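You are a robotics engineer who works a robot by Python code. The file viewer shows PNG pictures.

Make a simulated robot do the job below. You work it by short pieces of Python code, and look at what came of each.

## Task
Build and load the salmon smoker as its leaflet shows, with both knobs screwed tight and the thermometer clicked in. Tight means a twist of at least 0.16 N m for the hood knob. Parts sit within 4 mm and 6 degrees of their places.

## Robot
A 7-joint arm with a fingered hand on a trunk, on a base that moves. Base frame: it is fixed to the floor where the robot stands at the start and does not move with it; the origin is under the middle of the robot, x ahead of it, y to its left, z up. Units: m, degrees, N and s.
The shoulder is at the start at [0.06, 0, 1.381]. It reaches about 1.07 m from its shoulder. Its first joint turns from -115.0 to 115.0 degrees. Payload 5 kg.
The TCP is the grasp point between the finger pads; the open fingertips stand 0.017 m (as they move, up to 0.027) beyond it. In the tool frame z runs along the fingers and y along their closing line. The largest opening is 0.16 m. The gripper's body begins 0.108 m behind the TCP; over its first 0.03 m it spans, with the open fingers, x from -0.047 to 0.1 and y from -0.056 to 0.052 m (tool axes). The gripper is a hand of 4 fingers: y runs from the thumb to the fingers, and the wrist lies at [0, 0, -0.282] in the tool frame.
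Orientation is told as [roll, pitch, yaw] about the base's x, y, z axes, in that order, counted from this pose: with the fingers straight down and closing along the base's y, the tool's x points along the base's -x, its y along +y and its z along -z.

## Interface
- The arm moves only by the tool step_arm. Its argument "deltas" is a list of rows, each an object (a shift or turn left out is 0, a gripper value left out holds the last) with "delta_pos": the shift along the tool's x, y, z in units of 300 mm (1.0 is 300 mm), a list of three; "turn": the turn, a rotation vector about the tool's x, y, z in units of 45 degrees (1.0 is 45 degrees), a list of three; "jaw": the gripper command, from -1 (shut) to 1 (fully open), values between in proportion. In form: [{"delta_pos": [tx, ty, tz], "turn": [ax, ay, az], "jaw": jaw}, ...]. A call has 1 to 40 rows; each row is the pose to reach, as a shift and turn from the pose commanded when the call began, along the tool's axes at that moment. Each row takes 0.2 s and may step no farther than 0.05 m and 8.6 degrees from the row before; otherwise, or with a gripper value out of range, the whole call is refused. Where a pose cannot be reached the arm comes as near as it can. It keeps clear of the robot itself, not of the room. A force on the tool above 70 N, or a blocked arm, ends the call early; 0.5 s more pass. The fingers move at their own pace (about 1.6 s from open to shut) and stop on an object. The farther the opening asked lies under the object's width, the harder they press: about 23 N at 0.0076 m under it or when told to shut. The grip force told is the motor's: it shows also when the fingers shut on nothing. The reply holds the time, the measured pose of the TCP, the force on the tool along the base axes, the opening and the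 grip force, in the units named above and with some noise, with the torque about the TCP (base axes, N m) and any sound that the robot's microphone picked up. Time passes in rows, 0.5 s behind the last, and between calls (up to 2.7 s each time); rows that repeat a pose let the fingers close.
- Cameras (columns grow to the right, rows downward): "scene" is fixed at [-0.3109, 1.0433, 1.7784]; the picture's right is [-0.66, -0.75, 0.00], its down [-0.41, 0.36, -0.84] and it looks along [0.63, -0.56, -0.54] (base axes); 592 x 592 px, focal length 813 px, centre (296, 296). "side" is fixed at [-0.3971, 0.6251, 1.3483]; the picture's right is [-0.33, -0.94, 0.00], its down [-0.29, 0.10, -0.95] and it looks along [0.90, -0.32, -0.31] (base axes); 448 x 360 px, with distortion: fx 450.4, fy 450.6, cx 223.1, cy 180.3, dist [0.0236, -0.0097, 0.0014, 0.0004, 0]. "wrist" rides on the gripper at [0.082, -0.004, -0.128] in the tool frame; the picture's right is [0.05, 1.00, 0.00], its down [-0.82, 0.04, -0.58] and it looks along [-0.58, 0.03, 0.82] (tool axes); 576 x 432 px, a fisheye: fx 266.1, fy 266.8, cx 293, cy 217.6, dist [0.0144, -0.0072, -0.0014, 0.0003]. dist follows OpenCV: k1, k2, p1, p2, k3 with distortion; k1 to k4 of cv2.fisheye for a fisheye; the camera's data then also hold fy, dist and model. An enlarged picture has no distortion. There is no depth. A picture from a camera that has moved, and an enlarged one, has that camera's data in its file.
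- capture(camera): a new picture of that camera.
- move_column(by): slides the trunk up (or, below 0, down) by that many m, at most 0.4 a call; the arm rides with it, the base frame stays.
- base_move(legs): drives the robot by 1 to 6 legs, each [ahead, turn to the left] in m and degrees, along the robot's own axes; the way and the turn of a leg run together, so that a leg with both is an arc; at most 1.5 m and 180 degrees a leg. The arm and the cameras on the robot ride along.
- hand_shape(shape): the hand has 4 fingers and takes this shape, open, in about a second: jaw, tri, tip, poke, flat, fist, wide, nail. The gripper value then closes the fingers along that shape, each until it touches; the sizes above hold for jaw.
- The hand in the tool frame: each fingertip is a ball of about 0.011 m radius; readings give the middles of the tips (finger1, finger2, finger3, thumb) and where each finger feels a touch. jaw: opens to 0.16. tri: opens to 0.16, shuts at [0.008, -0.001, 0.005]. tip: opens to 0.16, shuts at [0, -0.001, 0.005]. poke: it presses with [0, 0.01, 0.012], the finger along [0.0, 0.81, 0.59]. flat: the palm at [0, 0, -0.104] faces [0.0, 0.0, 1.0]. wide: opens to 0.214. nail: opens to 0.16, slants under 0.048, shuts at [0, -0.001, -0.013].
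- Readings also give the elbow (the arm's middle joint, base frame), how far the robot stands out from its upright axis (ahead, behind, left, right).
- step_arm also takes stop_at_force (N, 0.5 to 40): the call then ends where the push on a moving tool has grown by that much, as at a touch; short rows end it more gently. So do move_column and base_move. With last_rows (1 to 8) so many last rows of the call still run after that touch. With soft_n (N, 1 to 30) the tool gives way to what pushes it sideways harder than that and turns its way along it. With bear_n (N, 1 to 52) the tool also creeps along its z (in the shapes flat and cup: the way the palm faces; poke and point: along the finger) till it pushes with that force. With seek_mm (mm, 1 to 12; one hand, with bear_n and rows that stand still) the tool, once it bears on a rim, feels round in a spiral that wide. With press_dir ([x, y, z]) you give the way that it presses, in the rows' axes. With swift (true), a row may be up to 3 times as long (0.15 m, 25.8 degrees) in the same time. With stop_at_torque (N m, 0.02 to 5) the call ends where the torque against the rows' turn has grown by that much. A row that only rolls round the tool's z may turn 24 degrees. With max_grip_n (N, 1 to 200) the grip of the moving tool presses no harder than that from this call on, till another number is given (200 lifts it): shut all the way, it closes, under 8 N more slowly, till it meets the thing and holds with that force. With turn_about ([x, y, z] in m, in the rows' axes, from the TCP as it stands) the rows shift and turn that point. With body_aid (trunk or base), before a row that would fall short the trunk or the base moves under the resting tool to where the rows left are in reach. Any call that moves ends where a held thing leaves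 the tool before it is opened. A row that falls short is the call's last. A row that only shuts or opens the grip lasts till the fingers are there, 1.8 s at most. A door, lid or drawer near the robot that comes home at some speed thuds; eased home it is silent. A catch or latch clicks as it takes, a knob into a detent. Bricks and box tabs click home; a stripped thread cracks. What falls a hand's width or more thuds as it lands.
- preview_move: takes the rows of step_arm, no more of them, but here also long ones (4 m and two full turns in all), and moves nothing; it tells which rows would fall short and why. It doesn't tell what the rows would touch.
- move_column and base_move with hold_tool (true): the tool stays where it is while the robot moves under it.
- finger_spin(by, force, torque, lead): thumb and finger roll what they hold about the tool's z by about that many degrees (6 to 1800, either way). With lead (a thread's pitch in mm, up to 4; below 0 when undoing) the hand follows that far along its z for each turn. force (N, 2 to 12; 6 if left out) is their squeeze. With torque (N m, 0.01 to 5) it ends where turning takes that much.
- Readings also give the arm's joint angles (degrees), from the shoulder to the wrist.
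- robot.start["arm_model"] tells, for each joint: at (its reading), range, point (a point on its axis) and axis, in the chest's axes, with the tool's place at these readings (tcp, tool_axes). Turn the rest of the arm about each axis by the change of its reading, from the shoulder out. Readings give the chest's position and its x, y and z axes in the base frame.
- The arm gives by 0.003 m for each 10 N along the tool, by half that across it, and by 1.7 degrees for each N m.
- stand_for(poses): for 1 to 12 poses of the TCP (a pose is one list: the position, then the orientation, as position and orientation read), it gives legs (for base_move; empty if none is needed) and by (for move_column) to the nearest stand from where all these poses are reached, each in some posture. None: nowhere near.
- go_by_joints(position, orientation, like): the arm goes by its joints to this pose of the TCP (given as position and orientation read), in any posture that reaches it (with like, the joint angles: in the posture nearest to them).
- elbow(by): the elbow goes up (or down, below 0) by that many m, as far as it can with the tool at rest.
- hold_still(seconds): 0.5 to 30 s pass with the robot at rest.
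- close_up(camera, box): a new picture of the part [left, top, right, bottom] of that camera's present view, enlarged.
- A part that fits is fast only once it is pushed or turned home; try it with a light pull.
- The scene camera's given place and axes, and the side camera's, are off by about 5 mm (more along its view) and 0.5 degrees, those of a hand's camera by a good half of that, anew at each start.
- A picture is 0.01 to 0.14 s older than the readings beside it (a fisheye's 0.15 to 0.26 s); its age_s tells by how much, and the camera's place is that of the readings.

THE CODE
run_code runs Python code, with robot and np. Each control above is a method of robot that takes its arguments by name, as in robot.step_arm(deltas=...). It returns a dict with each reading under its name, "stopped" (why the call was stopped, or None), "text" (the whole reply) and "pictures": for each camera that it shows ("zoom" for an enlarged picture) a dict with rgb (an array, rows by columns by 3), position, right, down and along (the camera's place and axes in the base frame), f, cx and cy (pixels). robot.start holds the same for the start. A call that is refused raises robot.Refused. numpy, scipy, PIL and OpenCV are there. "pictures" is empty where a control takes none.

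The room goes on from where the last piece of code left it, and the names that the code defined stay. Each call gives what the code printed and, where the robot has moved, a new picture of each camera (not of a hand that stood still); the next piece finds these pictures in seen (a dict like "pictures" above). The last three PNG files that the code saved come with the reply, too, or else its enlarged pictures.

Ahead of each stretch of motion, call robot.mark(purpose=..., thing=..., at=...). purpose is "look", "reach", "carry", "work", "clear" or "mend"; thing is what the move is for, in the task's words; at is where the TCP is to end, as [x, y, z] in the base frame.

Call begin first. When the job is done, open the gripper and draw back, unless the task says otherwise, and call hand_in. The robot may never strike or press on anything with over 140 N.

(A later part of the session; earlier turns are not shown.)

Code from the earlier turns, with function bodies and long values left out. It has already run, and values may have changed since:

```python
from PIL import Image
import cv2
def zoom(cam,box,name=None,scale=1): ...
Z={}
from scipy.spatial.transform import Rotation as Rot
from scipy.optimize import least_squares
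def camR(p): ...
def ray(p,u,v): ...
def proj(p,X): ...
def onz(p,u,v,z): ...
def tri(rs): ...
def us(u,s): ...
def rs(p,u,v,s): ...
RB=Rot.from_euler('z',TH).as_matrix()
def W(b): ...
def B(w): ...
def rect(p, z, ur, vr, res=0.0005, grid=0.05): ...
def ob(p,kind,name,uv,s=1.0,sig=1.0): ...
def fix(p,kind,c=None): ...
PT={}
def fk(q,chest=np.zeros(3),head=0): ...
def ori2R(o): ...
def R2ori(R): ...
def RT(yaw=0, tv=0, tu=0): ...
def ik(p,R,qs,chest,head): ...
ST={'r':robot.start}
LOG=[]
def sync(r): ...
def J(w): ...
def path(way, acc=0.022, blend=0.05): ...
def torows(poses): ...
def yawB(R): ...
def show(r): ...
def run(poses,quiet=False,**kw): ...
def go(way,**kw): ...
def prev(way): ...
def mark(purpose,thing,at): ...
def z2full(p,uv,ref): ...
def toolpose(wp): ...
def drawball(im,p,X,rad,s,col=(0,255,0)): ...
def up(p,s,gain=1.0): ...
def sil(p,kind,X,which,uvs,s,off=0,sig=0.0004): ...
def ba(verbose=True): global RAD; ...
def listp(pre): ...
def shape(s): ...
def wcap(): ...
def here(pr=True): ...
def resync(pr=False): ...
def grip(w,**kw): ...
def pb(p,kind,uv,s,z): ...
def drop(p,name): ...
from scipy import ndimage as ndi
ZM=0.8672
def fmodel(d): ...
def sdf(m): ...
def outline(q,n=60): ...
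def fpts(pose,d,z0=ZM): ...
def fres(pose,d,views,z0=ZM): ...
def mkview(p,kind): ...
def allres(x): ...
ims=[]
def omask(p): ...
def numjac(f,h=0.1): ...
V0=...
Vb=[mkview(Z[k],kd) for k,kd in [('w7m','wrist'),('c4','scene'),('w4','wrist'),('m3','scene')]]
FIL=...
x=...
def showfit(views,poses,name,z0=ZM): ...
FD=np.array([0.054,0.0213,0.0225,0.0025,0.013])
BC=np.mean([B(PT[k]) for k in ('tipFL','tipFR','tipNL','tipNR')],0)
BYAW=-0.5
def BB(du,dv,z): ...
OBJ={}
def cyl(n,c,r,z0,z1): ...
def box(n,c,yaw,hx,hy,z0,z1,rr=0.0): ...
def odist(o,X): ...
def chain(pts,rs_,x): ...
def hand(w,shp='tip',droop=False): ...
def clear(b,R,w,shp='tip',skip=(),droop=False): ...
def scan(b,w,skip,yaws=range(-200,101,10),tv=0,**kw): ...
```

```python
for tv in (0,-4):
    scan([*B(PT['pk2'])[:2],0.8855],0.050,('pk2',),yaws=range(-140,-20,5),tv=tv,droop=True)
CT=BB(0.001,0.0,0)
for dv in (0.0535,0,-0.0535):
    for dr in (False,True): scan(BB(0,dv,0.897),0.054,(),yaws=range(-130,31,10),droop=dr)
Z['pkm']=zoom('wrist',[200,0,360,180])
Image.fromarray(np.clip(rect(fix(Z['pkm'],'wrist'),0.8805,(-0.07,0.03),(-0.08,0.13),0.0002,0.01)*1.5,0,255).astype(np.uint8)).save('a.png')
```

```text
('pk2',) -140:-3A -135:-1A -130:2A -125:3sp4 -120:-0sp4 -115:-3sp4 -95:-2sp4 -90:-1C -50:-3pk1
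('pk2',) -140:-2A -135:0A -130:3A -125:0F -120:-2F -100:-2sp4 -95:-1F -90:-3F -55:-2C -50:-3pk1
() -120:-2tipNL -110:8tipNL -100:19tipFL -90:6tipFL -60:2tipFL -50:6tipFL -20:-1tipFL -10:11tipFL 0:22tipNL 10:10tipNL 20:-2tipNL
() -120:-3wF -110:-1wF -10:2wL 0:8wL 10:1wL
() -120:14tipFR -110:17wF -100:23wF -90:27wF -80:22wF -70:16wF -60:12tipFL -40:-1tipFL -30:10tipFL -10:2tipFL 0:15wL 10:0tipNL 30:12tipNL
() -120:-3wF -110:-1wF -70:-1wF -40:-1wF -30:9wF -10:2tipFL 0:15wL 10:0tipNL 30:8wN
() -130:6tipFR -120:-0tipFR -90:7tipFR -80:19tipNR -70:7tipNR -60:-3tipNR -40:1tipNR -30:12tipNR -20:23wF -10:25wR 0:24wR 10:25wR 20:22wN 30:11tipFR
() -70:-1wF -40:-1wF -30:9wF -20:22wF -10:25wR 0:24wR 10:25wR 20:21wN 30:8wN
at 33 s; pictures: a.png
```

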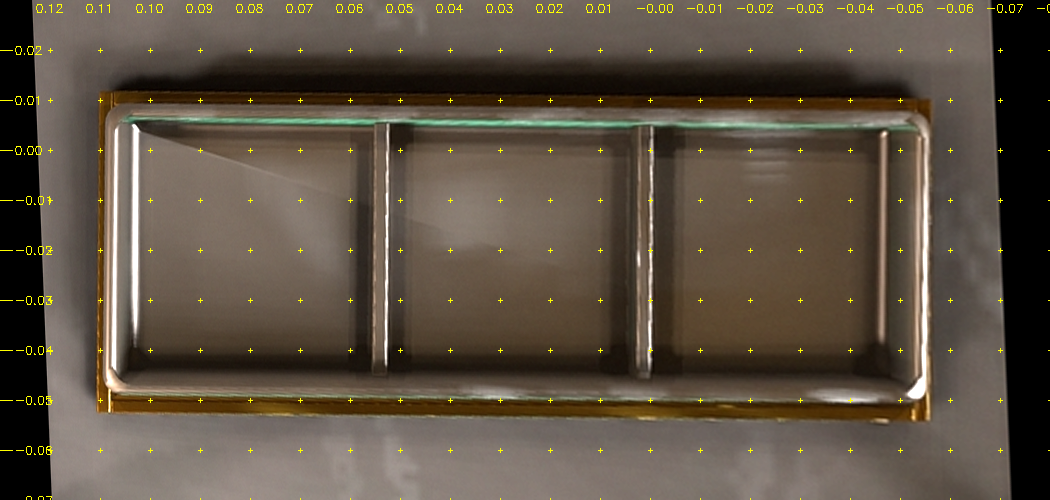

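```python
def goh(way,hold=1,**kw):
    ps=path(way); return run(ps+[ps[-1]]*hold,**kw)
def pathclear(way,shp='tip',skip=(),droop=False):
    worst=min(((*clear(B(p),R,(j+1)*0.08,shp,skip,droop),i) for i,(p,R,j) in enumerate(path(way))),key=lambda c:c[0]); print('path clearance %.1f mm %s row %d'%(worst[0]*1000,worst[1],worst[2])); return worst[0]
def tcp_for(c,R,zt=0.005): return W(c)-R[:,2]*zt   # TCP so that the pads' middle is at c (bench frame)
resync()
c=np.array([*B(PT['pk1'])[:2],0.8795]); Rg=RT(0,8); pg=tcp_for(c,Rg)
mark('reach','wood puck',pg)
shape('tip')
way=[dict(p=W([0.125,-0.15,1.0]),R=Rg,jaw=J(0.058),b=0.06),dict(p=pg+[0,0,0.03],v=0.03)]
if pathclear(way)>0.005:
    r=goh(way); print(r['fingertips']); here()
    Z['t']=zoom('wrist',[190,90,400,300],'a.png',1.5)
```

```text
None 0.1598 [[0.0295, 0.1192, -0.0099], [0.0002, 0.0909, 0.0073], [-0.0301, 0.1242, -0.015], [0.0003, -0.0885, 0.0064]]
path clearance 20.4 mm pk1 row 15
t 37.4 B [ 0.1492 -0.1717  0.914 ] yaw -0.1 z [ 0.134 -0.004 -0.991] F [0.0, 0.5, -0.3] T [0.01, 0.01, -0.01] w 0.0581 gf 0.1 stop None
   q [47.4, 52.9, 43.9, 98.9, -63.7, 47.9, -82.6] elb [-0.2  -0.24  1.43] chestz 1.2215 ["joints allow a turn about the tool's z of: [350.0, -90.0]"]
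[[0.0301, 0.125, -0.0142], [0.0007, 0.0394, 0.0057], [-0.0294, 0.1199, -0.0112], [-0.0003, -0.0421, 0.0039]]
actual B [ 0.1488 -0.171   0.9128] yaw -0.01 z [ 0.1364 -0.0019 -0.9906]  cmd [ 0.1501 -0.1713  0.9145]
at 37 s; pictures: scene, wrist, side, a.png
```

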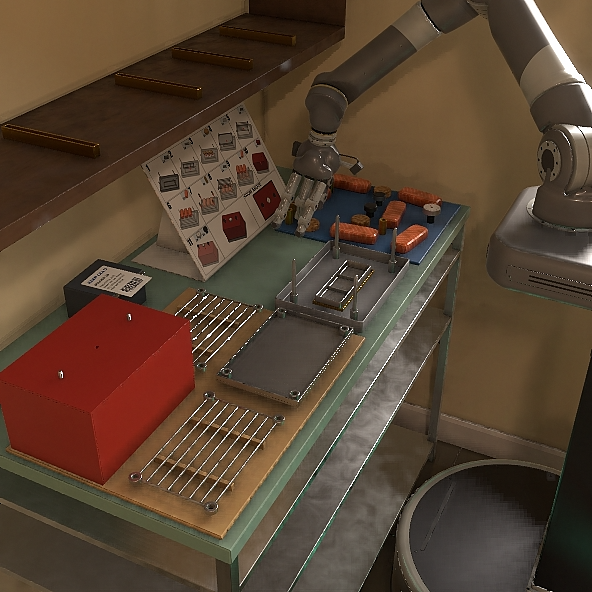

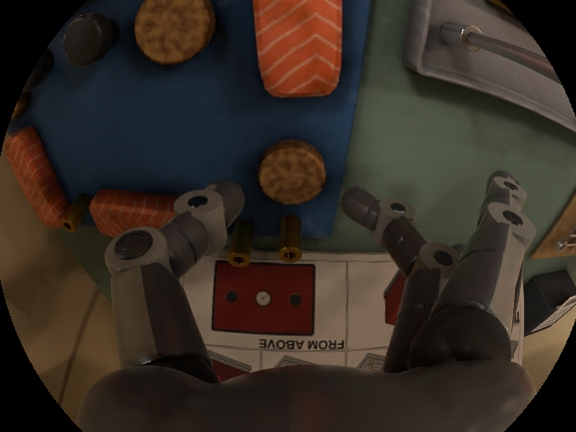

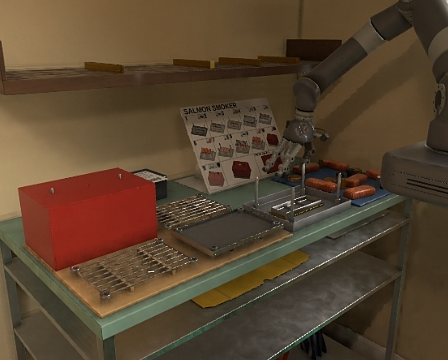

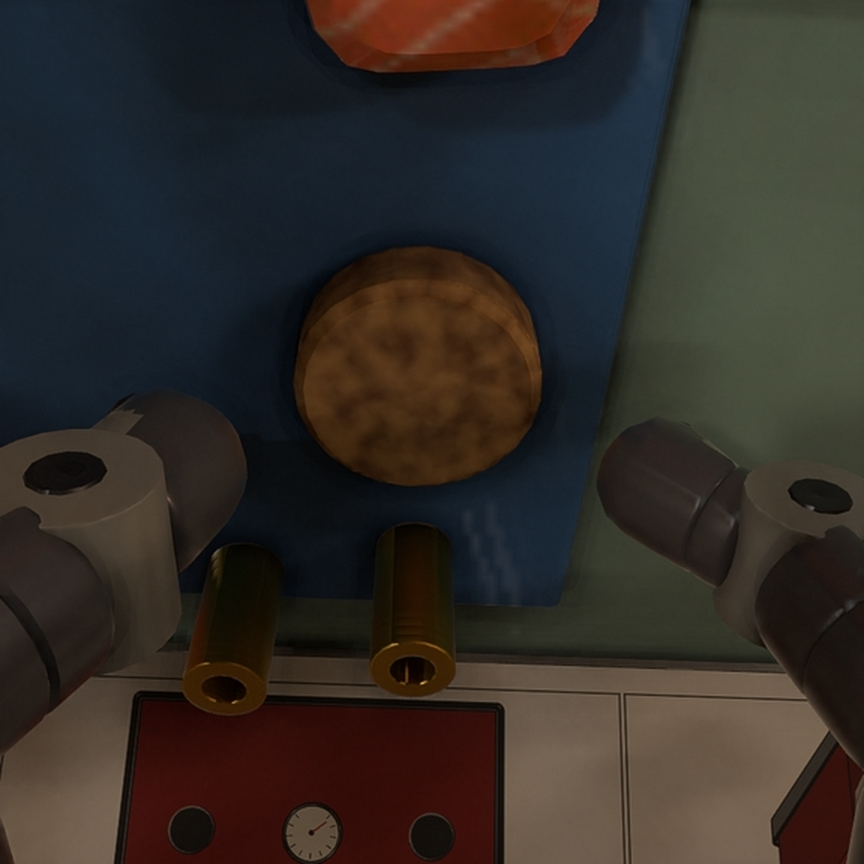

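```python
Z['w8']=Z['t']
ob(Z['w8'],'wrist','sp1',(412,667),1.5,0.7); ob(Z['w8'],'wrist','sp2',(224,688),1.5,0.7)
ob(Z['w2c'],'wrist','sp1',(248,566),1.5,1.0); ob(Z['w2c'],'wrist','sp2',(179,768),1.5,1.0)
ba(); listp(('ti','sp','pk','kn','th'))
def circ(p,kind,uvs,s,z):
    X=np.array([pb(p,kind,uv,s,z)[:2] for uv in uvs]); A=np.c_[2*X,np.ones(len(X))]; c=np.linalg.lstsq(A,(X**2).sum(1),rcond=None)[0]
    return c[:2],np.sqrt(c[2]+c[:2]@c[:2])
print(circ(Z['w8'],'wrist',[(419,287),(303,385),(535,385),(420,485),(340,457),(500,458),(336,318),(502,318)],1.5,B(PT['pk1'])[2]))
for r_ in LOG[-3:]: print(r_['position'])
```

```text
{'scene': (array([ 1.8, -2.3,  3.2]), array([-0.17,  0.28, -0.27])), 'side': (array([-1.2, -2.9, -2.7]), array([ 0.23,  0.15, -0.23])), 'wrist': (array([-1. , -0.7, -1.1]), array([-0.09,  0.06,  0.47]))} [0.0102 0.0125]
rms 1.2656597376188166 [('wrist', 'tipNL', array([7.8, 6.3])), ('wrist', 'tipFL', array([-3.4,  6.3]))] sil 1.0071000867831814
kn1 [ 0.0455 -0.2919  0.8952]
kn2 [ 0.048  -0.3582  0.8951]
pk1 [ 0.1505 -0.1707  0.8828]
pk2 [ 0.0501 -0.2402  0.8828]
pk3 [ 0.0608 -0.4145  0.8828]
sp1 [ 0.2065 -0.1714  0.9026]
sp2 [ 0.215  -0.2114  0.9027]
sp3 [ 0.1867 -0.3729  0.9026]
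sp4 [-0.0123 -0.2226  0.9029]
th [-0.0949 -0.3287  0.9063]
tipFL [0.0446 0.1329 0.9685]
tipFR [ 0.0425 -0.0789  0.9689]
tipNL [-0.0879  0.1337  0.9688]
tipNR [-0.0893 -0.0779  0.969 ]
(array([ 0.1512, -0.1722]), np.float64(0.021589863476397977))
[0.7405, -0.0344, 1.0091]
[0.74, -0.0342, 1.0091]
[0.9354, -0.1177, 0.914]
at 37 s; pictures: none, as the robot has not moved
```

```python
resync()
pg=tcp_for([0.151,-0.1718,0.8790],Rg)
r=go([dict(p=pg,R=Rg,v=0.005)],stop_at_force=5)
if not r['stopped']:
    r=grip(0.039,max_grip_n=200); print(r['fingertips']); here()
    Z['t']=zoom('wrist',[190,110,400,320],'a.png',1.2)
```

```text
t 39.4 B [ 0.1516 -0.1725  0.8866] yaw -0.1 z [ 0.134 -0.005 -0.991] F [-0.2, -0.2, 1.5] T [-0.04, -0.02, -0.02] w 0.0581 gf 0.1 stop stopped in row 6: the force on the tool changed by as much as was asked; the commanded pose now lies on the row's line, as far along as the tool got
   q [45.9, 55.3, 41.7, 98.1, -64.9, 45.6, -80.7] elb [-0.18 -0.24  1.42] chestz 1.2215 ['touch: [-, -, -, [0.0077, -0.0466, 0.0179]]', "joints allow a turn about the tool's z of: [350.0, -90.0]", "stopped in row 6: the force on the tool changed by as much as was asked; the commanded pose now lies on the row's line, as far along as the tool got"]
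at 39 s; pictures: scene, wrist, side
```

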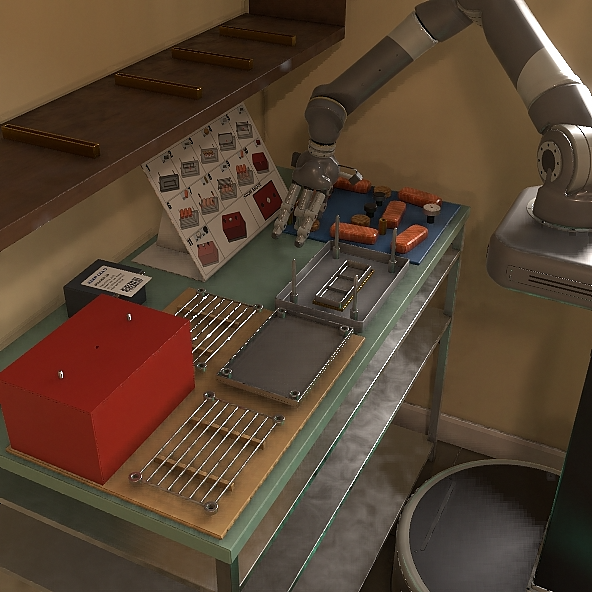

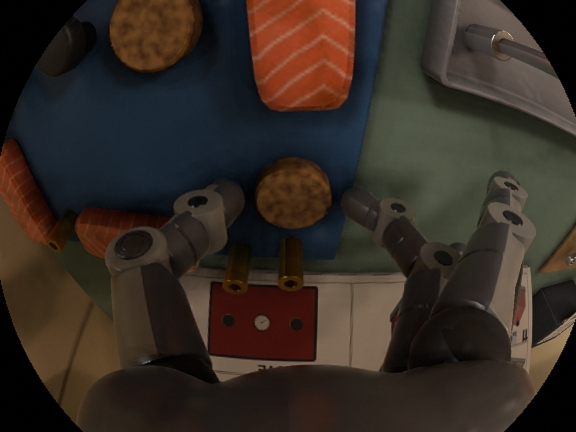

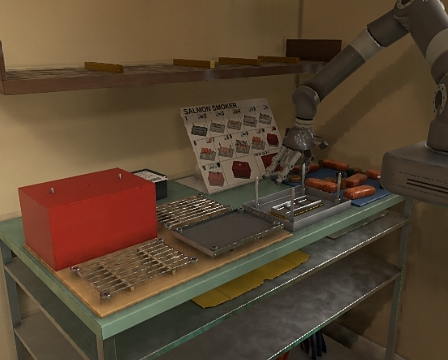

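```python
tp,tR,_=resync(True)
r=grip(0.038,max_grip_n=200); print(r['fingertips']); here()
Z['t']=zoom('wrist',[190,110,400,320],'a.png',1.2)
Z['t2']=zoom('side',[265,145,345,209],'b.png',2)
```

```text
actual B [ 0.151  -0.1716  0.887 ] yaw -0.06 z [ 0.1383 -0.0057 -0.9904]  cmd [ 0.1516 -0.1725  0.8866]
t 40.3 B [ 0.1518 -0.1705  0.8878] yaw -0.1 z [ 0.134 -0.004 -0.991] F [-0.6, 1.7, 1.4] T [0.08, 0.05, -0.02] w 0.0493 gf 4.5 stop None
   q [46.0, 55.3, 41.8, 98.1, -64.9, 45.6, -80.8] elb [-0.18 -0.24  1.42] chestz 1.2215 ['mean force: [-0.61, 0.78, 1.27]', 'touch: [-, [0.0055, 0.0385, 0.0193], -, -]', "joints allow a turn about the tool's z of: [350.0, -90.0]"]
[[0.0303, 0.1239, -0.0145], [-0.0003, 0.038, 0.0055], [-0.0292, 0.1201, -0.0086], [-0.0001, -0.0348, 0.0035]]
actual B [ 0.151  -0.1709  0.8874] yaw -0.04 z [ 0.1384 -0.0039 -0.9904]  cmd [ 0.151  -0.1716  0.887 ]
at 40 s; pictures: scene, wrist, side, a.png, b.png
```

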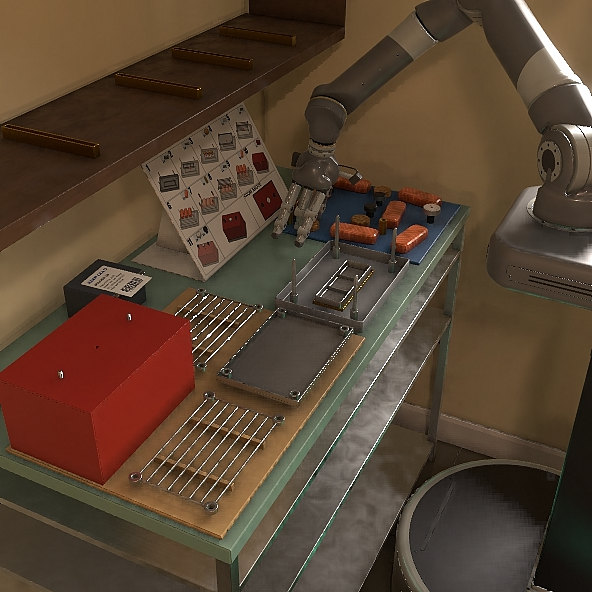

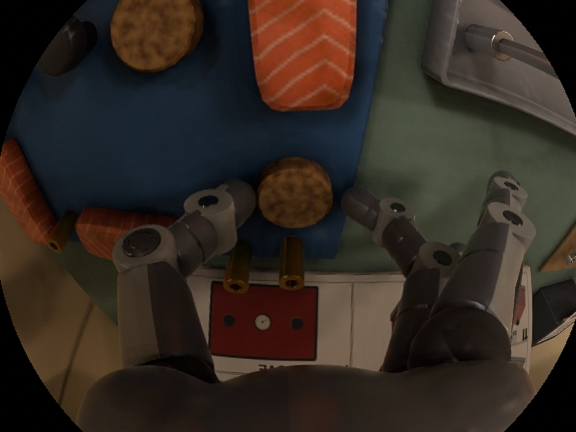

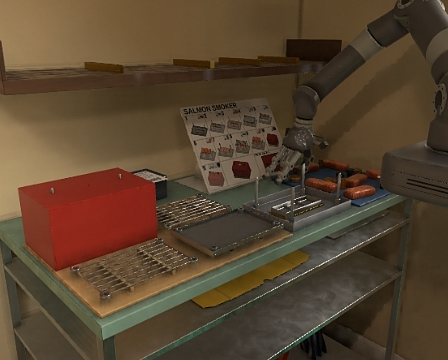

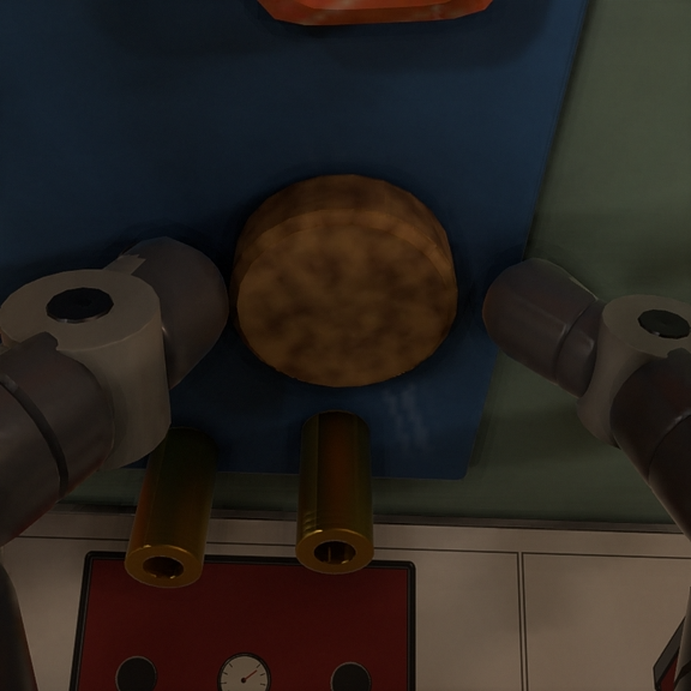

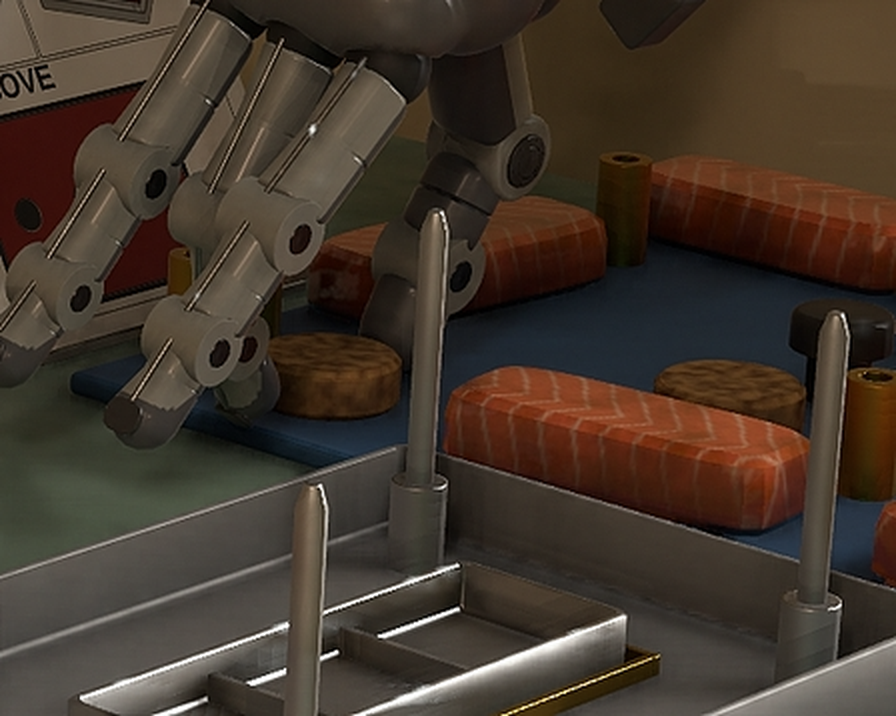

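```python
resync()
p1=ST['p']+[0,0,0.0009]
r=run([(p1,ST['R'],J(0.036))]*3); print(r['fingertips']); here()
Z['t']=zoom('wrist',[190,110,400,320],'a.png',1.2)
Z['t2']=zoom('side',[265,145,345,209],'b.png',2)
```

```text
t 41.4 B [ 0.1514 -0.1728  0.8877] yaw -0.1 z [ 0.134 -0.004 -0.991] F [0.0, 0.6, 0.1] T [-0.02, 0.01, -0.01] w 0.0409 gf 13.2 stop None
   q [45.9, 55.3, 41.8, 98.0, -64.8, 45.7, -81.0] elb [-0.18 -0.24  1.42] chestz 1.2215 ['mean force: [0.17, 0.04, -0.05]', 'touch: [-, [-0.0002, 0.0234, 0.0061], -, [0.0, -0.0209, 0.0059]]', "joints allow a turn about the tool's z of: [350.0, -90.0]"]
[[0.0299, 0.1084, -0.0028], [-0.0006, 0.0321, 0.0055], [-0.0298, 0.1099, -0.0034], [-0.0004, -0.0313, 0.0038]]
actual B [ 0.1524 -0.1718  0.888 ] yaw -0.03 z [ 0.1393 -0.0024 -0.9903]  cmd [ 0.151  -0.1709  0.8883]
at 41 s; pictures: scene, wrist, side, a.png, b.png
```

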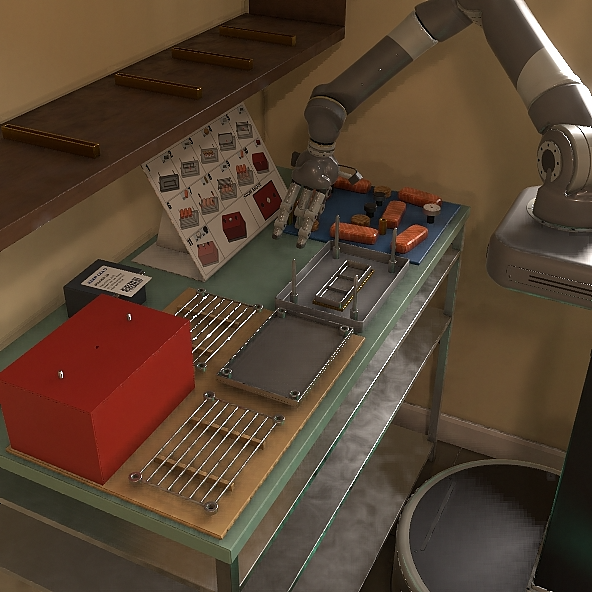

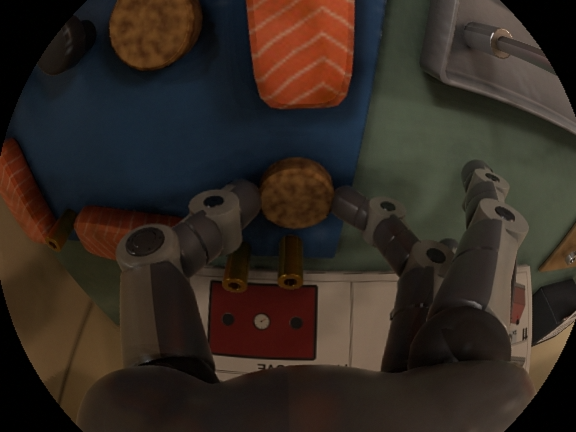

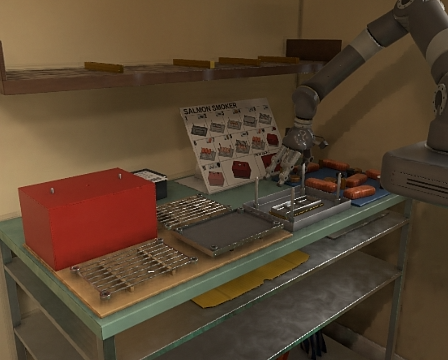

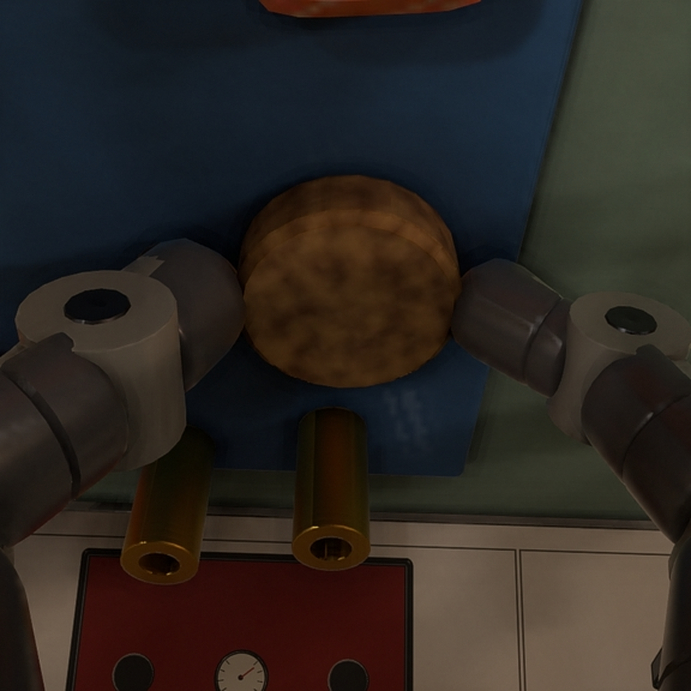

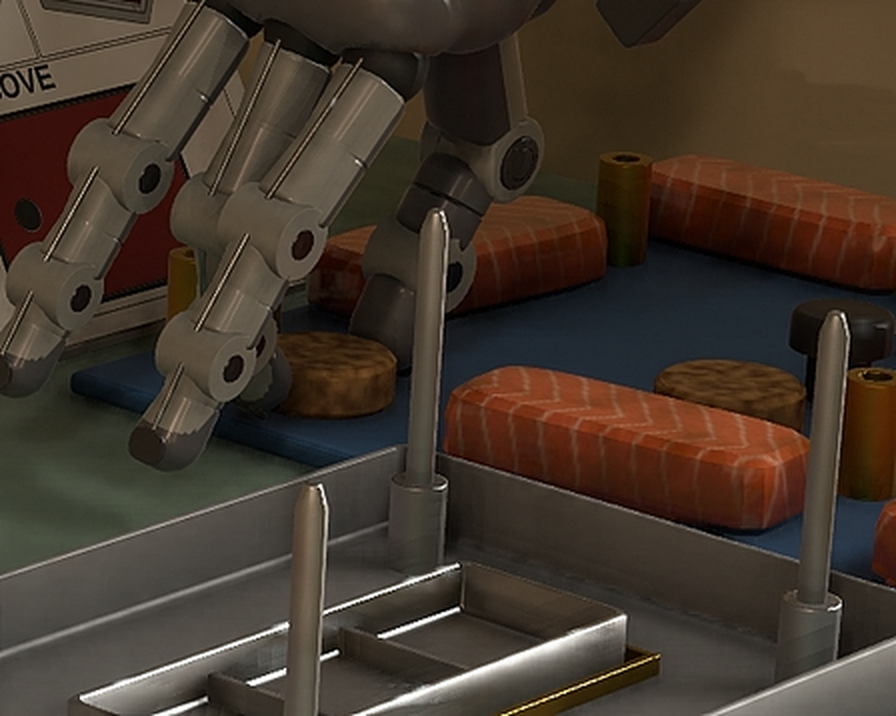

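```python
OBJ.pop('pk1')
tp,tR,_=resync(); b=B(tp)
tgt=np.array([-0.0191,0.0257])
mark('carry','wood puck',W([*tgt,0.891]))
way=[dict(p=W([b[0],b[1],0.915]),v=0.015,b=0.012),dict(p=W([0.12,-0.13,1.005]),b=0.05),dict(p=W([tgt[0],tgt[1]-0.005,1.012]),b=0.04),dict(p=W([*tgt,0.905]),v=0.035)]
if pathclear(way,droop=True)>0.003:
    r=goh(way); print(r['fingertips']); here()
    Z['t']=zoom('wrist',[190,110,400,320],'a.png',1.5)
    Z['t2']=zoom('side',[255,175,335,239],'b.png',2)
```

```text
path clearance 16.4 mm tipNL row 12
t 44.7 B [-0.0204  0.0264  0.9048] yaw -0.1 z [ 0.139  0.003 -0.99 ] F [-0.1, 0.4, -0.6] T [-0.03, 0.04, -0.03] w 0.0409 gf 15.7 stop None
   q [28.3, 34.1, 37.8, 134.4, -73.5, 25.4, -30.7] elb [-0.21 -0.11  1.52] chestz 1.2216 ['touch: [-, [0.0004, 0.0234, 0.006], -, [0.0005, -0.0207, 0.0048]]', "joints allow a turn about the tool's z of: [340.0, -140.0]"]
[[0.0299, 0.0946, 0.0049], [-0.0006, 0.0321, 0.0055], [-0.0302, 0.0956, 0.0039], [-0.0004, -0.0313, 0.0038]]
actual B [-0.0212  0.0273  0.9048] yaw 0.02 z [ 0.1434  0.0031 -0.9897]  cmd [-0.0191  0.0257  0.905 ]
at 45 s; pictures: scene, wrist, side, a.png, b.png
```

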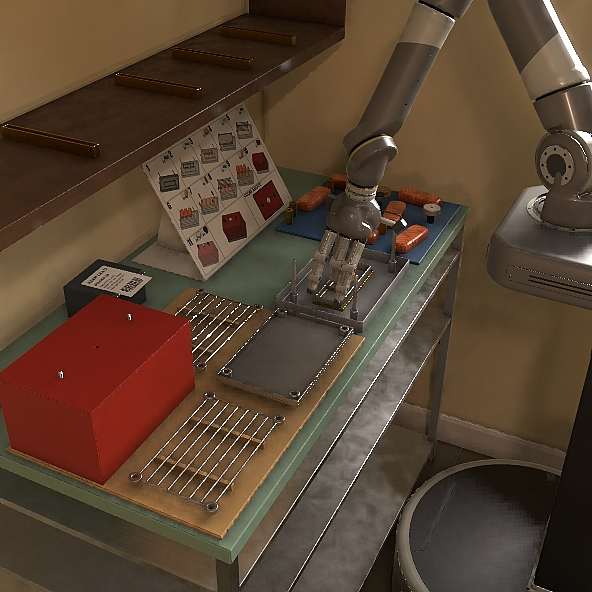

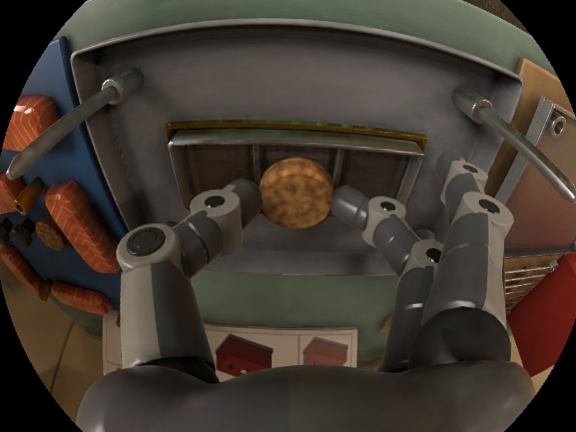

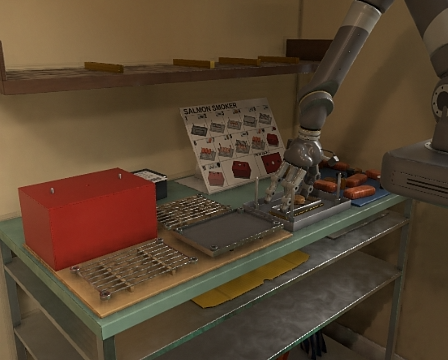

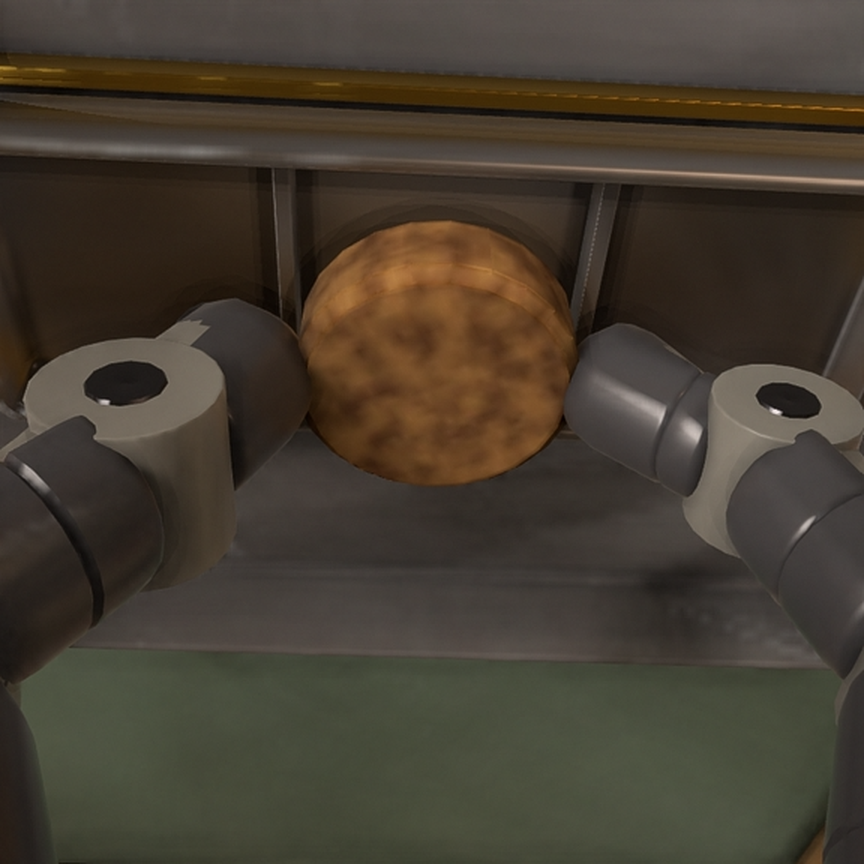

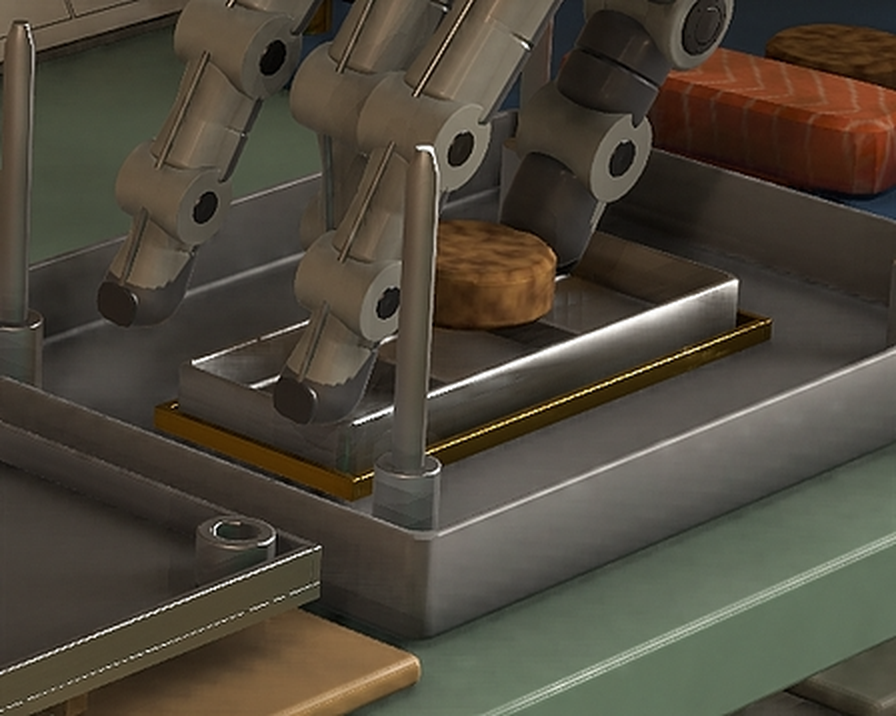

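```python
tp,tR,_=resync(True); b=B(tp)
c,rad=circ(Z['t'],'wrist',[(440,283),(310,385),(568,385),(436,485),(345,455),(525,457),(345,316),(535,318)],1.5,b[2]-0.0052); print(c,rad)
print('dividers',[pb(Z['t'],'wrist',uv,1.5,0.876) for uv in [(281,175),(608,188)]],'near wall',pb(Z['t'],'wrist',(440,171),1.5,0.8805),'far wall',pb(Z['t'],'wrist',(575,430),1.5,0.8805))
```

```text
actual B [-0.0212  0.0273  0.9048] yaw 0.02 z [ 0.1434  0.0031 -0.9897]  cmd [-0.0191  0.0257  0.905 ]
[-0.0182  0.0292] 0.021049707655638
dividers [array([-0.0432,  0.0027,  0.876 ]), array([-0.0432,  0.0559,  0.876 ])] near wall [-0.0474  0.0281  0.8805] far wall [0.0063 0.0575 0.8805]
at 45 s; pictures: none, as the robot has not moved
```

```python
def pmask(p):
    im=cv2.GaussianBlur(p['rgb'].astype(np.float32),(0,0),0.8); R,G,Bc=im[...,0],im[...,1],im[...,2]
    m=(R>1.3*G)&(R>1.9*Bc)&(R>18)
    return ndi.binary_fill_holes(ndi.binary_opening(m,iterations=1))
def cylpts(c,r,h,ch=0.001,n=40):
    a=np.linspace(0,2*np.pi,n,endpoint=False); e=np.c_[np.cos(a),np.sin(a)]
    return np.vstack([np.c_[c[:2]+rr*e,np.full(n,c[2]+z)] for rr,z in [(r-ch,0),(r,ch),(r,h-ch),(r-ch,h)]])
def hullres(X,views,n=60):
    out=[]
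    for p,sd in views:
        q=outline(proj(p,X),n); dep=np.linalg.norm(X.mean(0)-p['position'])
        ok=(q[:,0]>2)&(q[:,1]>2)&(q[:,0]<sd.shape[1]-3)&(q[:,1]<sd.shape[0]-3)
        out.append(np.where(ok,ndi.map_coordinates(sd,[q[:,1],q[:,0]],order=1,mode='nearest')*dep/p['f']*1000,0))
    return np.concatenate(out)
def fitpuck(views,c0,r=0.0222,h=0.0155,free=False):
    f=(lambda x: hullres(W(cylpts(np.array([x[0]*.001,x[1]*.001,c0[2]]),x[2]*.001,x[3]*.001)),views)) if free else (lambda x: hullres(W(cylpts(np.array([x[0]*.001,x[1]*.001,c0[2]]),r,h)),views))
    x=np.array([c0[0],c0[1],r,h][:4 if free else 2])*1000
    for fs in (1.5,0.4): rr=least_squares(f,x,jac=numjac(f),loss='cauchy',f_scale=fs,max_nfev=15); x=rr.x
    return x*.001,np.median(np.abs(rr.fun))
def pv(p,kind): return (fix(p,kind),sdf(pmask(p)))
for nm,p in [('w8',Z['w8']),('w2b',Z['w2b']),('w4raw',LOG[4]['pictures']['wrist'] if LOG[4]['pictures'] else Z['w2']),('stop',LOG[-4]['pictures'].get('wrist',Z['w2'])),('grip',LOG[-2]['pictures'].get('wrist',Z['w2']))]:
    print(nm,B(p['position']),fitpuck([pv(p,'wrist')],[0.151,-0.1715,ZM]),fitpuck([pv(p,'wrist')],[0.151,-0.1715,ZM],free=True))
print('scene',fitpuck([pv(Z['m1'],'scene')],[0.151,-0.1715,ZM]),fitpuck([pv(Z['m1'],'scene')],[0.151,-0.1715,ZM],free=True))
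print([bool(l['pictures']) for l in LOG])
im=up(Z['t'],1.5,1.3); pf=fix(Z['t'],'wrist')
for du in (0,):
    X=W(cylpts(np.array([b[0]-0.0014,b[1]+0.0015,b[2]-0.0205]),0.0222,0.0155))
    for q in proj(pf,X): cv2.circle(im,(int(q[0]*1.5+.75),int(q[1]*1.5+.75)),1,(0,255,0),-1)
drawball(im,pf,tp+tR@[-0.0002,0.0321,0.0055],0.0103,1.5,(0,255,255)); drawball(im,pf,tp+tR@[-0.0002,-0.0313,0.0038],0.0126,1.5,(0,255,255))
Image.fromarray(im).save('a.png')
```

```text
w8 [ 0.0505 -0.1748  1.0291] (array([ 0.1514, -0.1728]), np.float64(0.45121462524278305)) (array([ 0.1526, -0.1725,  0.0234,  0.0134]), np.float64(0.09539318518614218))
w2b [ 0.1086 -0.2171  1.0647] (array([ 0.1514, -0.1726]), np.float64(0.31345130698389123)) (array([ 0.1527, -0.1724,  0.0235,  0.0114]), np.float64(0.08787447050846331))
w4raw [ 0.1086 -0.2171  1.0647] (array([ 0.1522, -0.1736]), np.float64(0.05093157839520106)) (array([ 0.1532, -0.1711,  0.0244,  0.0065]), np.float64(0.036436658657814605))
stop [ 0.1086 -0.2171  1.0647] (array([ 0.1522, -0.1736]), np.float64(0.05093157839520106)) (array([ 0.1532, -0.1711,  0.0244,  0.0065]), np.float64(0.036436658657814605))
grip [ 0.1086 -0.2171  1.0647] (array([ 0.1522, -0.1736]), np.float64(0.05093157839520106)) (array([ 0.1532, -0.1711,  0.0244,  0.0065]), np.float64(0.036436658657814605))
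scene (array([ 0.1517, -0.1726]), np.float64(0.12226065504450025)) (array([ 0.1521, -0.1733,  0.0227,  0.0146]), np.float64(0.09823243369602894))
[False, False, False, False, False, False, False, False, False, False, False, False, False, False, False, False, False]
at 45 s; pictures: a.png
```

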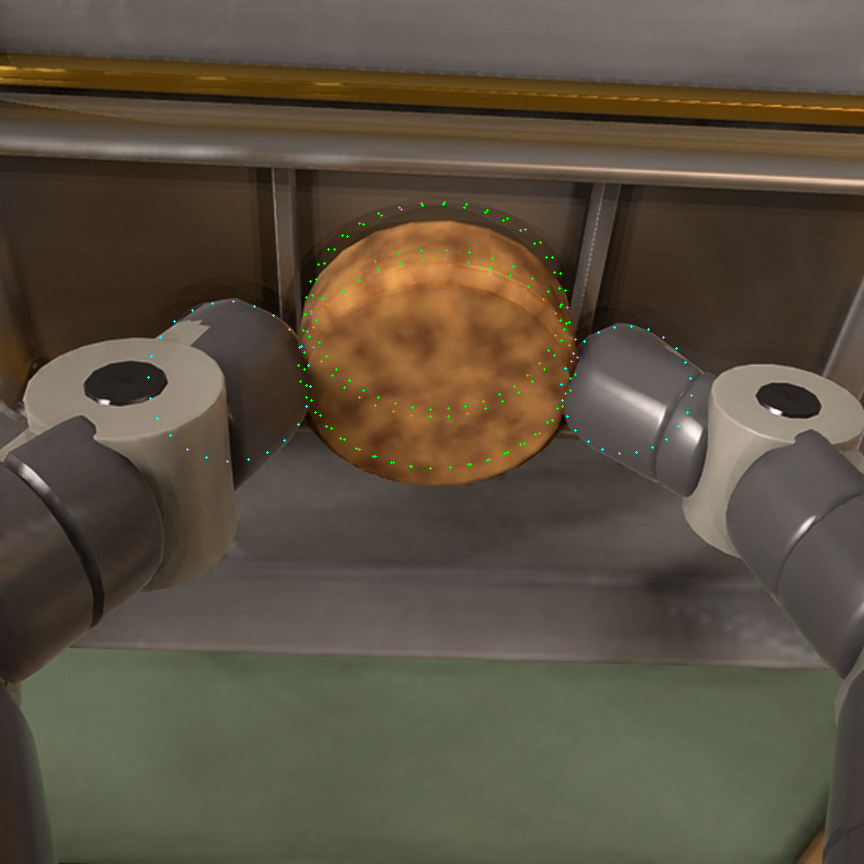

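```python
r=go([dict(p=W([b[0]-0.0003,b[1],0.888]),v=0.004)],stop_at_force=3); print(r['fingertips'])
tp,tR,_=resync(True); b=B(tp)
mark('clear','wood puck',W([b[0],b[1],0.99]))
r=run([(ST['p']+[0,0,0.0005],ST['R'],J(0.056))]*2); print(r['fingertips'])
Z['t']=zoom('wrist',[190,110,400,320],'a.png',1.5)
Z['t2']=zoom('side',[255,175,335,239],'b.png',2)
```

```text
t 46.2 B [-0.0217  0.0254  0.8938] yaw -0.1 z [ 0.139  0.003 -0.99 ] F [-0.6, 0.4, 1.6] T [0.05, 0.03, 0.0] w 0.0412 gf 16.0 stop stopped in row 5: the force on the tool changed by as much as was asked; the commanded pose now lies on the row's line, as far along as the tool got
   q [26.4, 35.2, 35.4, 134.3, -76.2, 23.9, -27.4] elb [-0.2  -0.11  1.52] chestz 1.2216 ['touch: [-, [0.0016, 0.0249, 0.0072], -, [-0.0002, -0.0209, 0.0055]]', "joints allow a turn about the tool's z of: [340.0, -140.0]", "stopped in row 5: the force on the tool changed by as much as was asked; the commanded pose now lies on the row's line, as far along as the tool got"]
[[0.0299, 0.0946, 0.0049], [-0.0006, 0.0321, 0.0055], [-0.0302, 0.0956, 0.0039], [-0.0004, -0.0313, 0.0038]]
actual B [-0.0207  0.0258  0.8946] yaw -0.02 z [ 0.1427  0.0033 -0.9898]  cmd [-0.0217  0.0254  0.8938]
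t 47.5 B [-0.0217  0.0264  0.8955] yaw -0.1 z [ 0.139  0.003 -0.99 ] F [0.0, -0.4, -1.6] T [0.0, 0.03, 0.0] w 0.0551 gf 0.1 stop None
   q [26.4, 35.0, 35.5, 134.3, -76.0, 24.1, -27.6] elb [-0.2  -0.1   1.52] chestz 1.2216 ["joints allow a turn about the tool's z of: [340.0, -140.0]"]
[[0.0292, 0.1214, -0.0128], [-0.0002, 0.0374, 0.0061], [-0.0305, 0.1234, -0.0124], [-0.0006, -0.0399, 0.0038]]
at 48 s; pictures: scene, wrist, side, a.png, b.png
```

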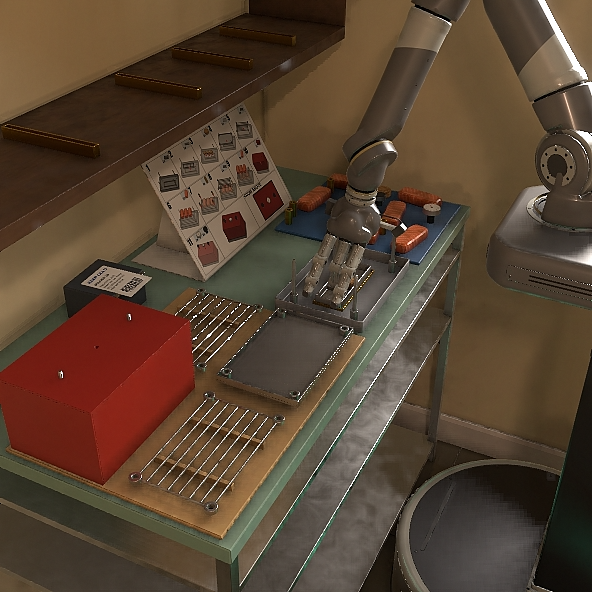

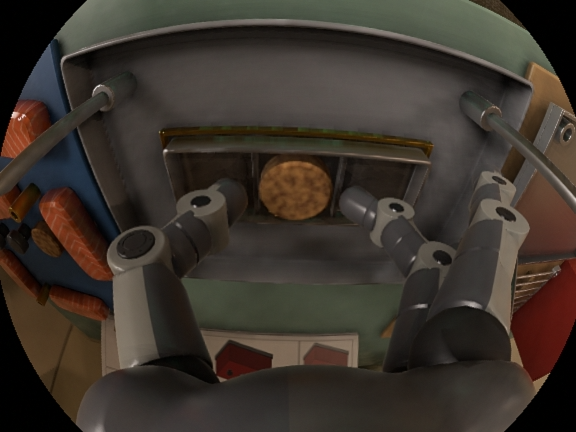

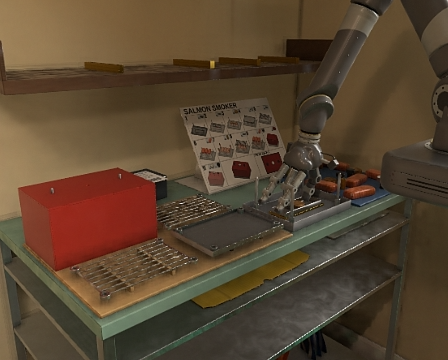

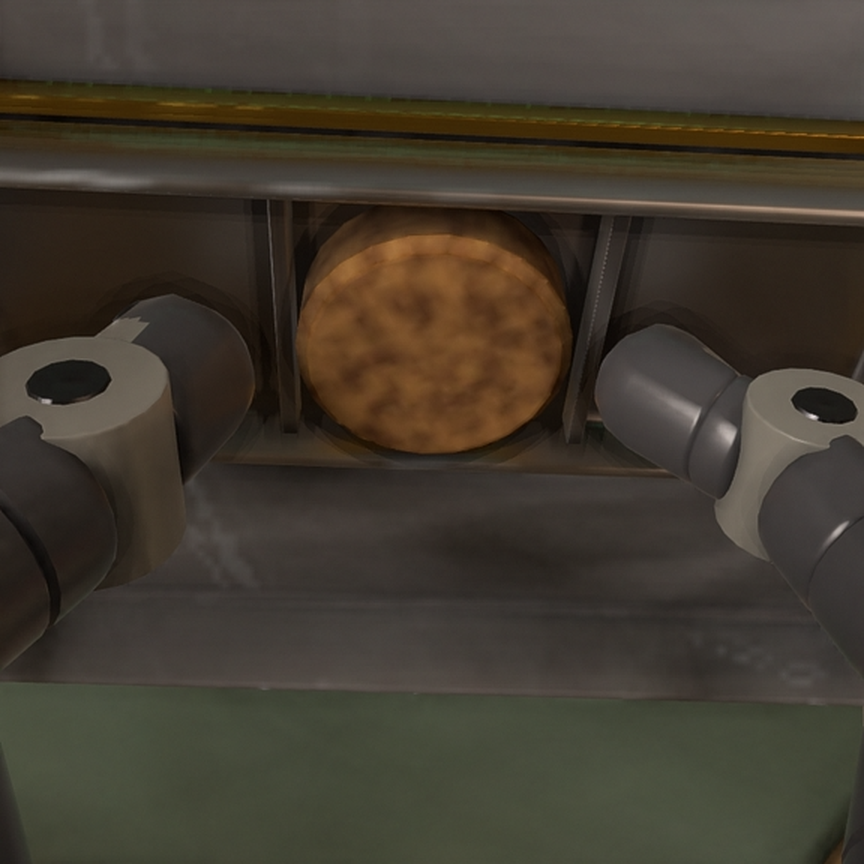

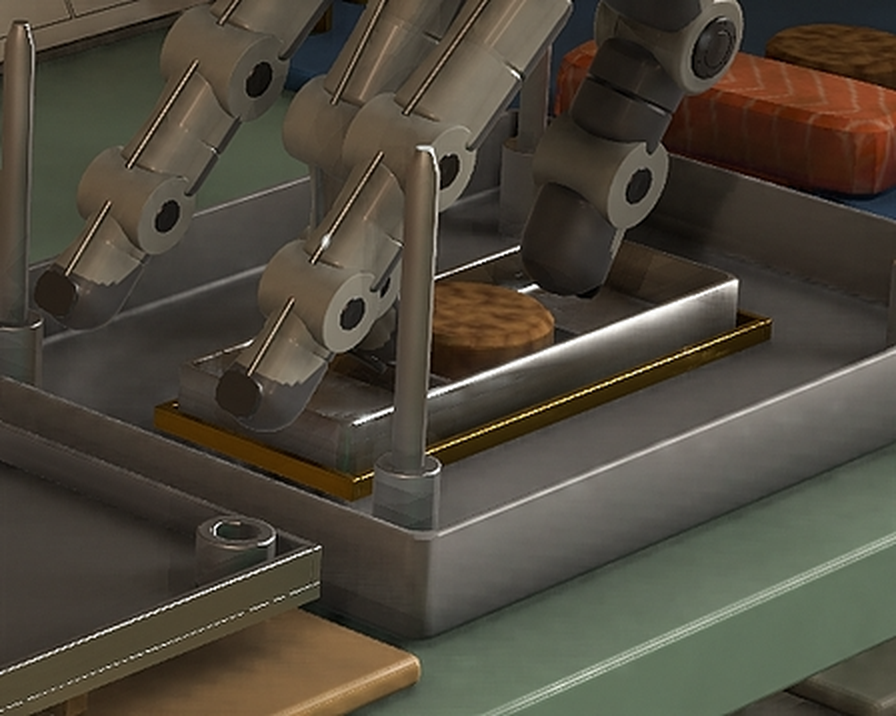

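```python
c3,e=fitpuck([pv(Z['w2a'],'wrist'),pv(Z['w3a'],'wrist'),pv(Z['w1c'],'wrist')],[0.061,-0.4145,ZM]); print(c3,e)
c2,e=fitpuck([pv(Z['w2a'],'wrist'),pv(Z['w3a'],'wrist'),pv(Z['w1c'],'wrist')],[0.051,-0.241,ZM]); print(c2,e)
cyl('pk3',c3,0.0225,ZM,0.883); cyl('pk2',c2,0.0225,ZM,0.883)
tp,tR,_=resync(); b=B(tp)
Rg=RT(-30); pg=W([*c3,0.8878])
mark('reach','wood puck',pg)
way=[dict(p=W([b[0],b[1],1.005]),b=0.025),dict(p=W([c3[0]-0.005,c3[1]+0.03,1.0]),R=Rg,b=0.07),dict(p=pg+[0,0,0.028],v=0.03)]
if pathclear(way)>0.003:
    r=goh(way); here()
    Z['t']=zoom('wrist',[190,80,400,290],'a.png',1.5)
    print(fitpuck([pv(Z['t'],'wrist')],[*c3,ZM]))
```

```text
[ 0.0613 -0.418 ] 1.307201806068294
[ 0.0502 -0.2422] 0.5099544164253534
path clearance 14.2 mm tipNL row 0
t 51.3 B [ 0.062  -0.4183  0.9148] yaw -30.0 z [ 0.001  0.002 -1.   ] F [-0.6, -0.7, -0.4] T [-0.03, 0.0, -0.04] w 0.0552 gf 0.1 stop None
   q [61.9, 57.4, 37.1, 81.6, -55.9, 63.4, -92.9] elb [-0.26 -0.3   1.4 ] chestz 1.2209 ["joints allow a turn about the tool's z of: [350.0, -80.0]"]
actual B [ 0.062  -0.4179  0.9162] yaw -29.91 z [ 0.0014 -0.0002 -1.    ]  cmd [ 0.0613 -0.418   0.9158]
(array([ 0.0625, -0.4167]), np.float64(0.5992720905925977))
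at 51 s; pictures: scene, wrist, side, a.png
```

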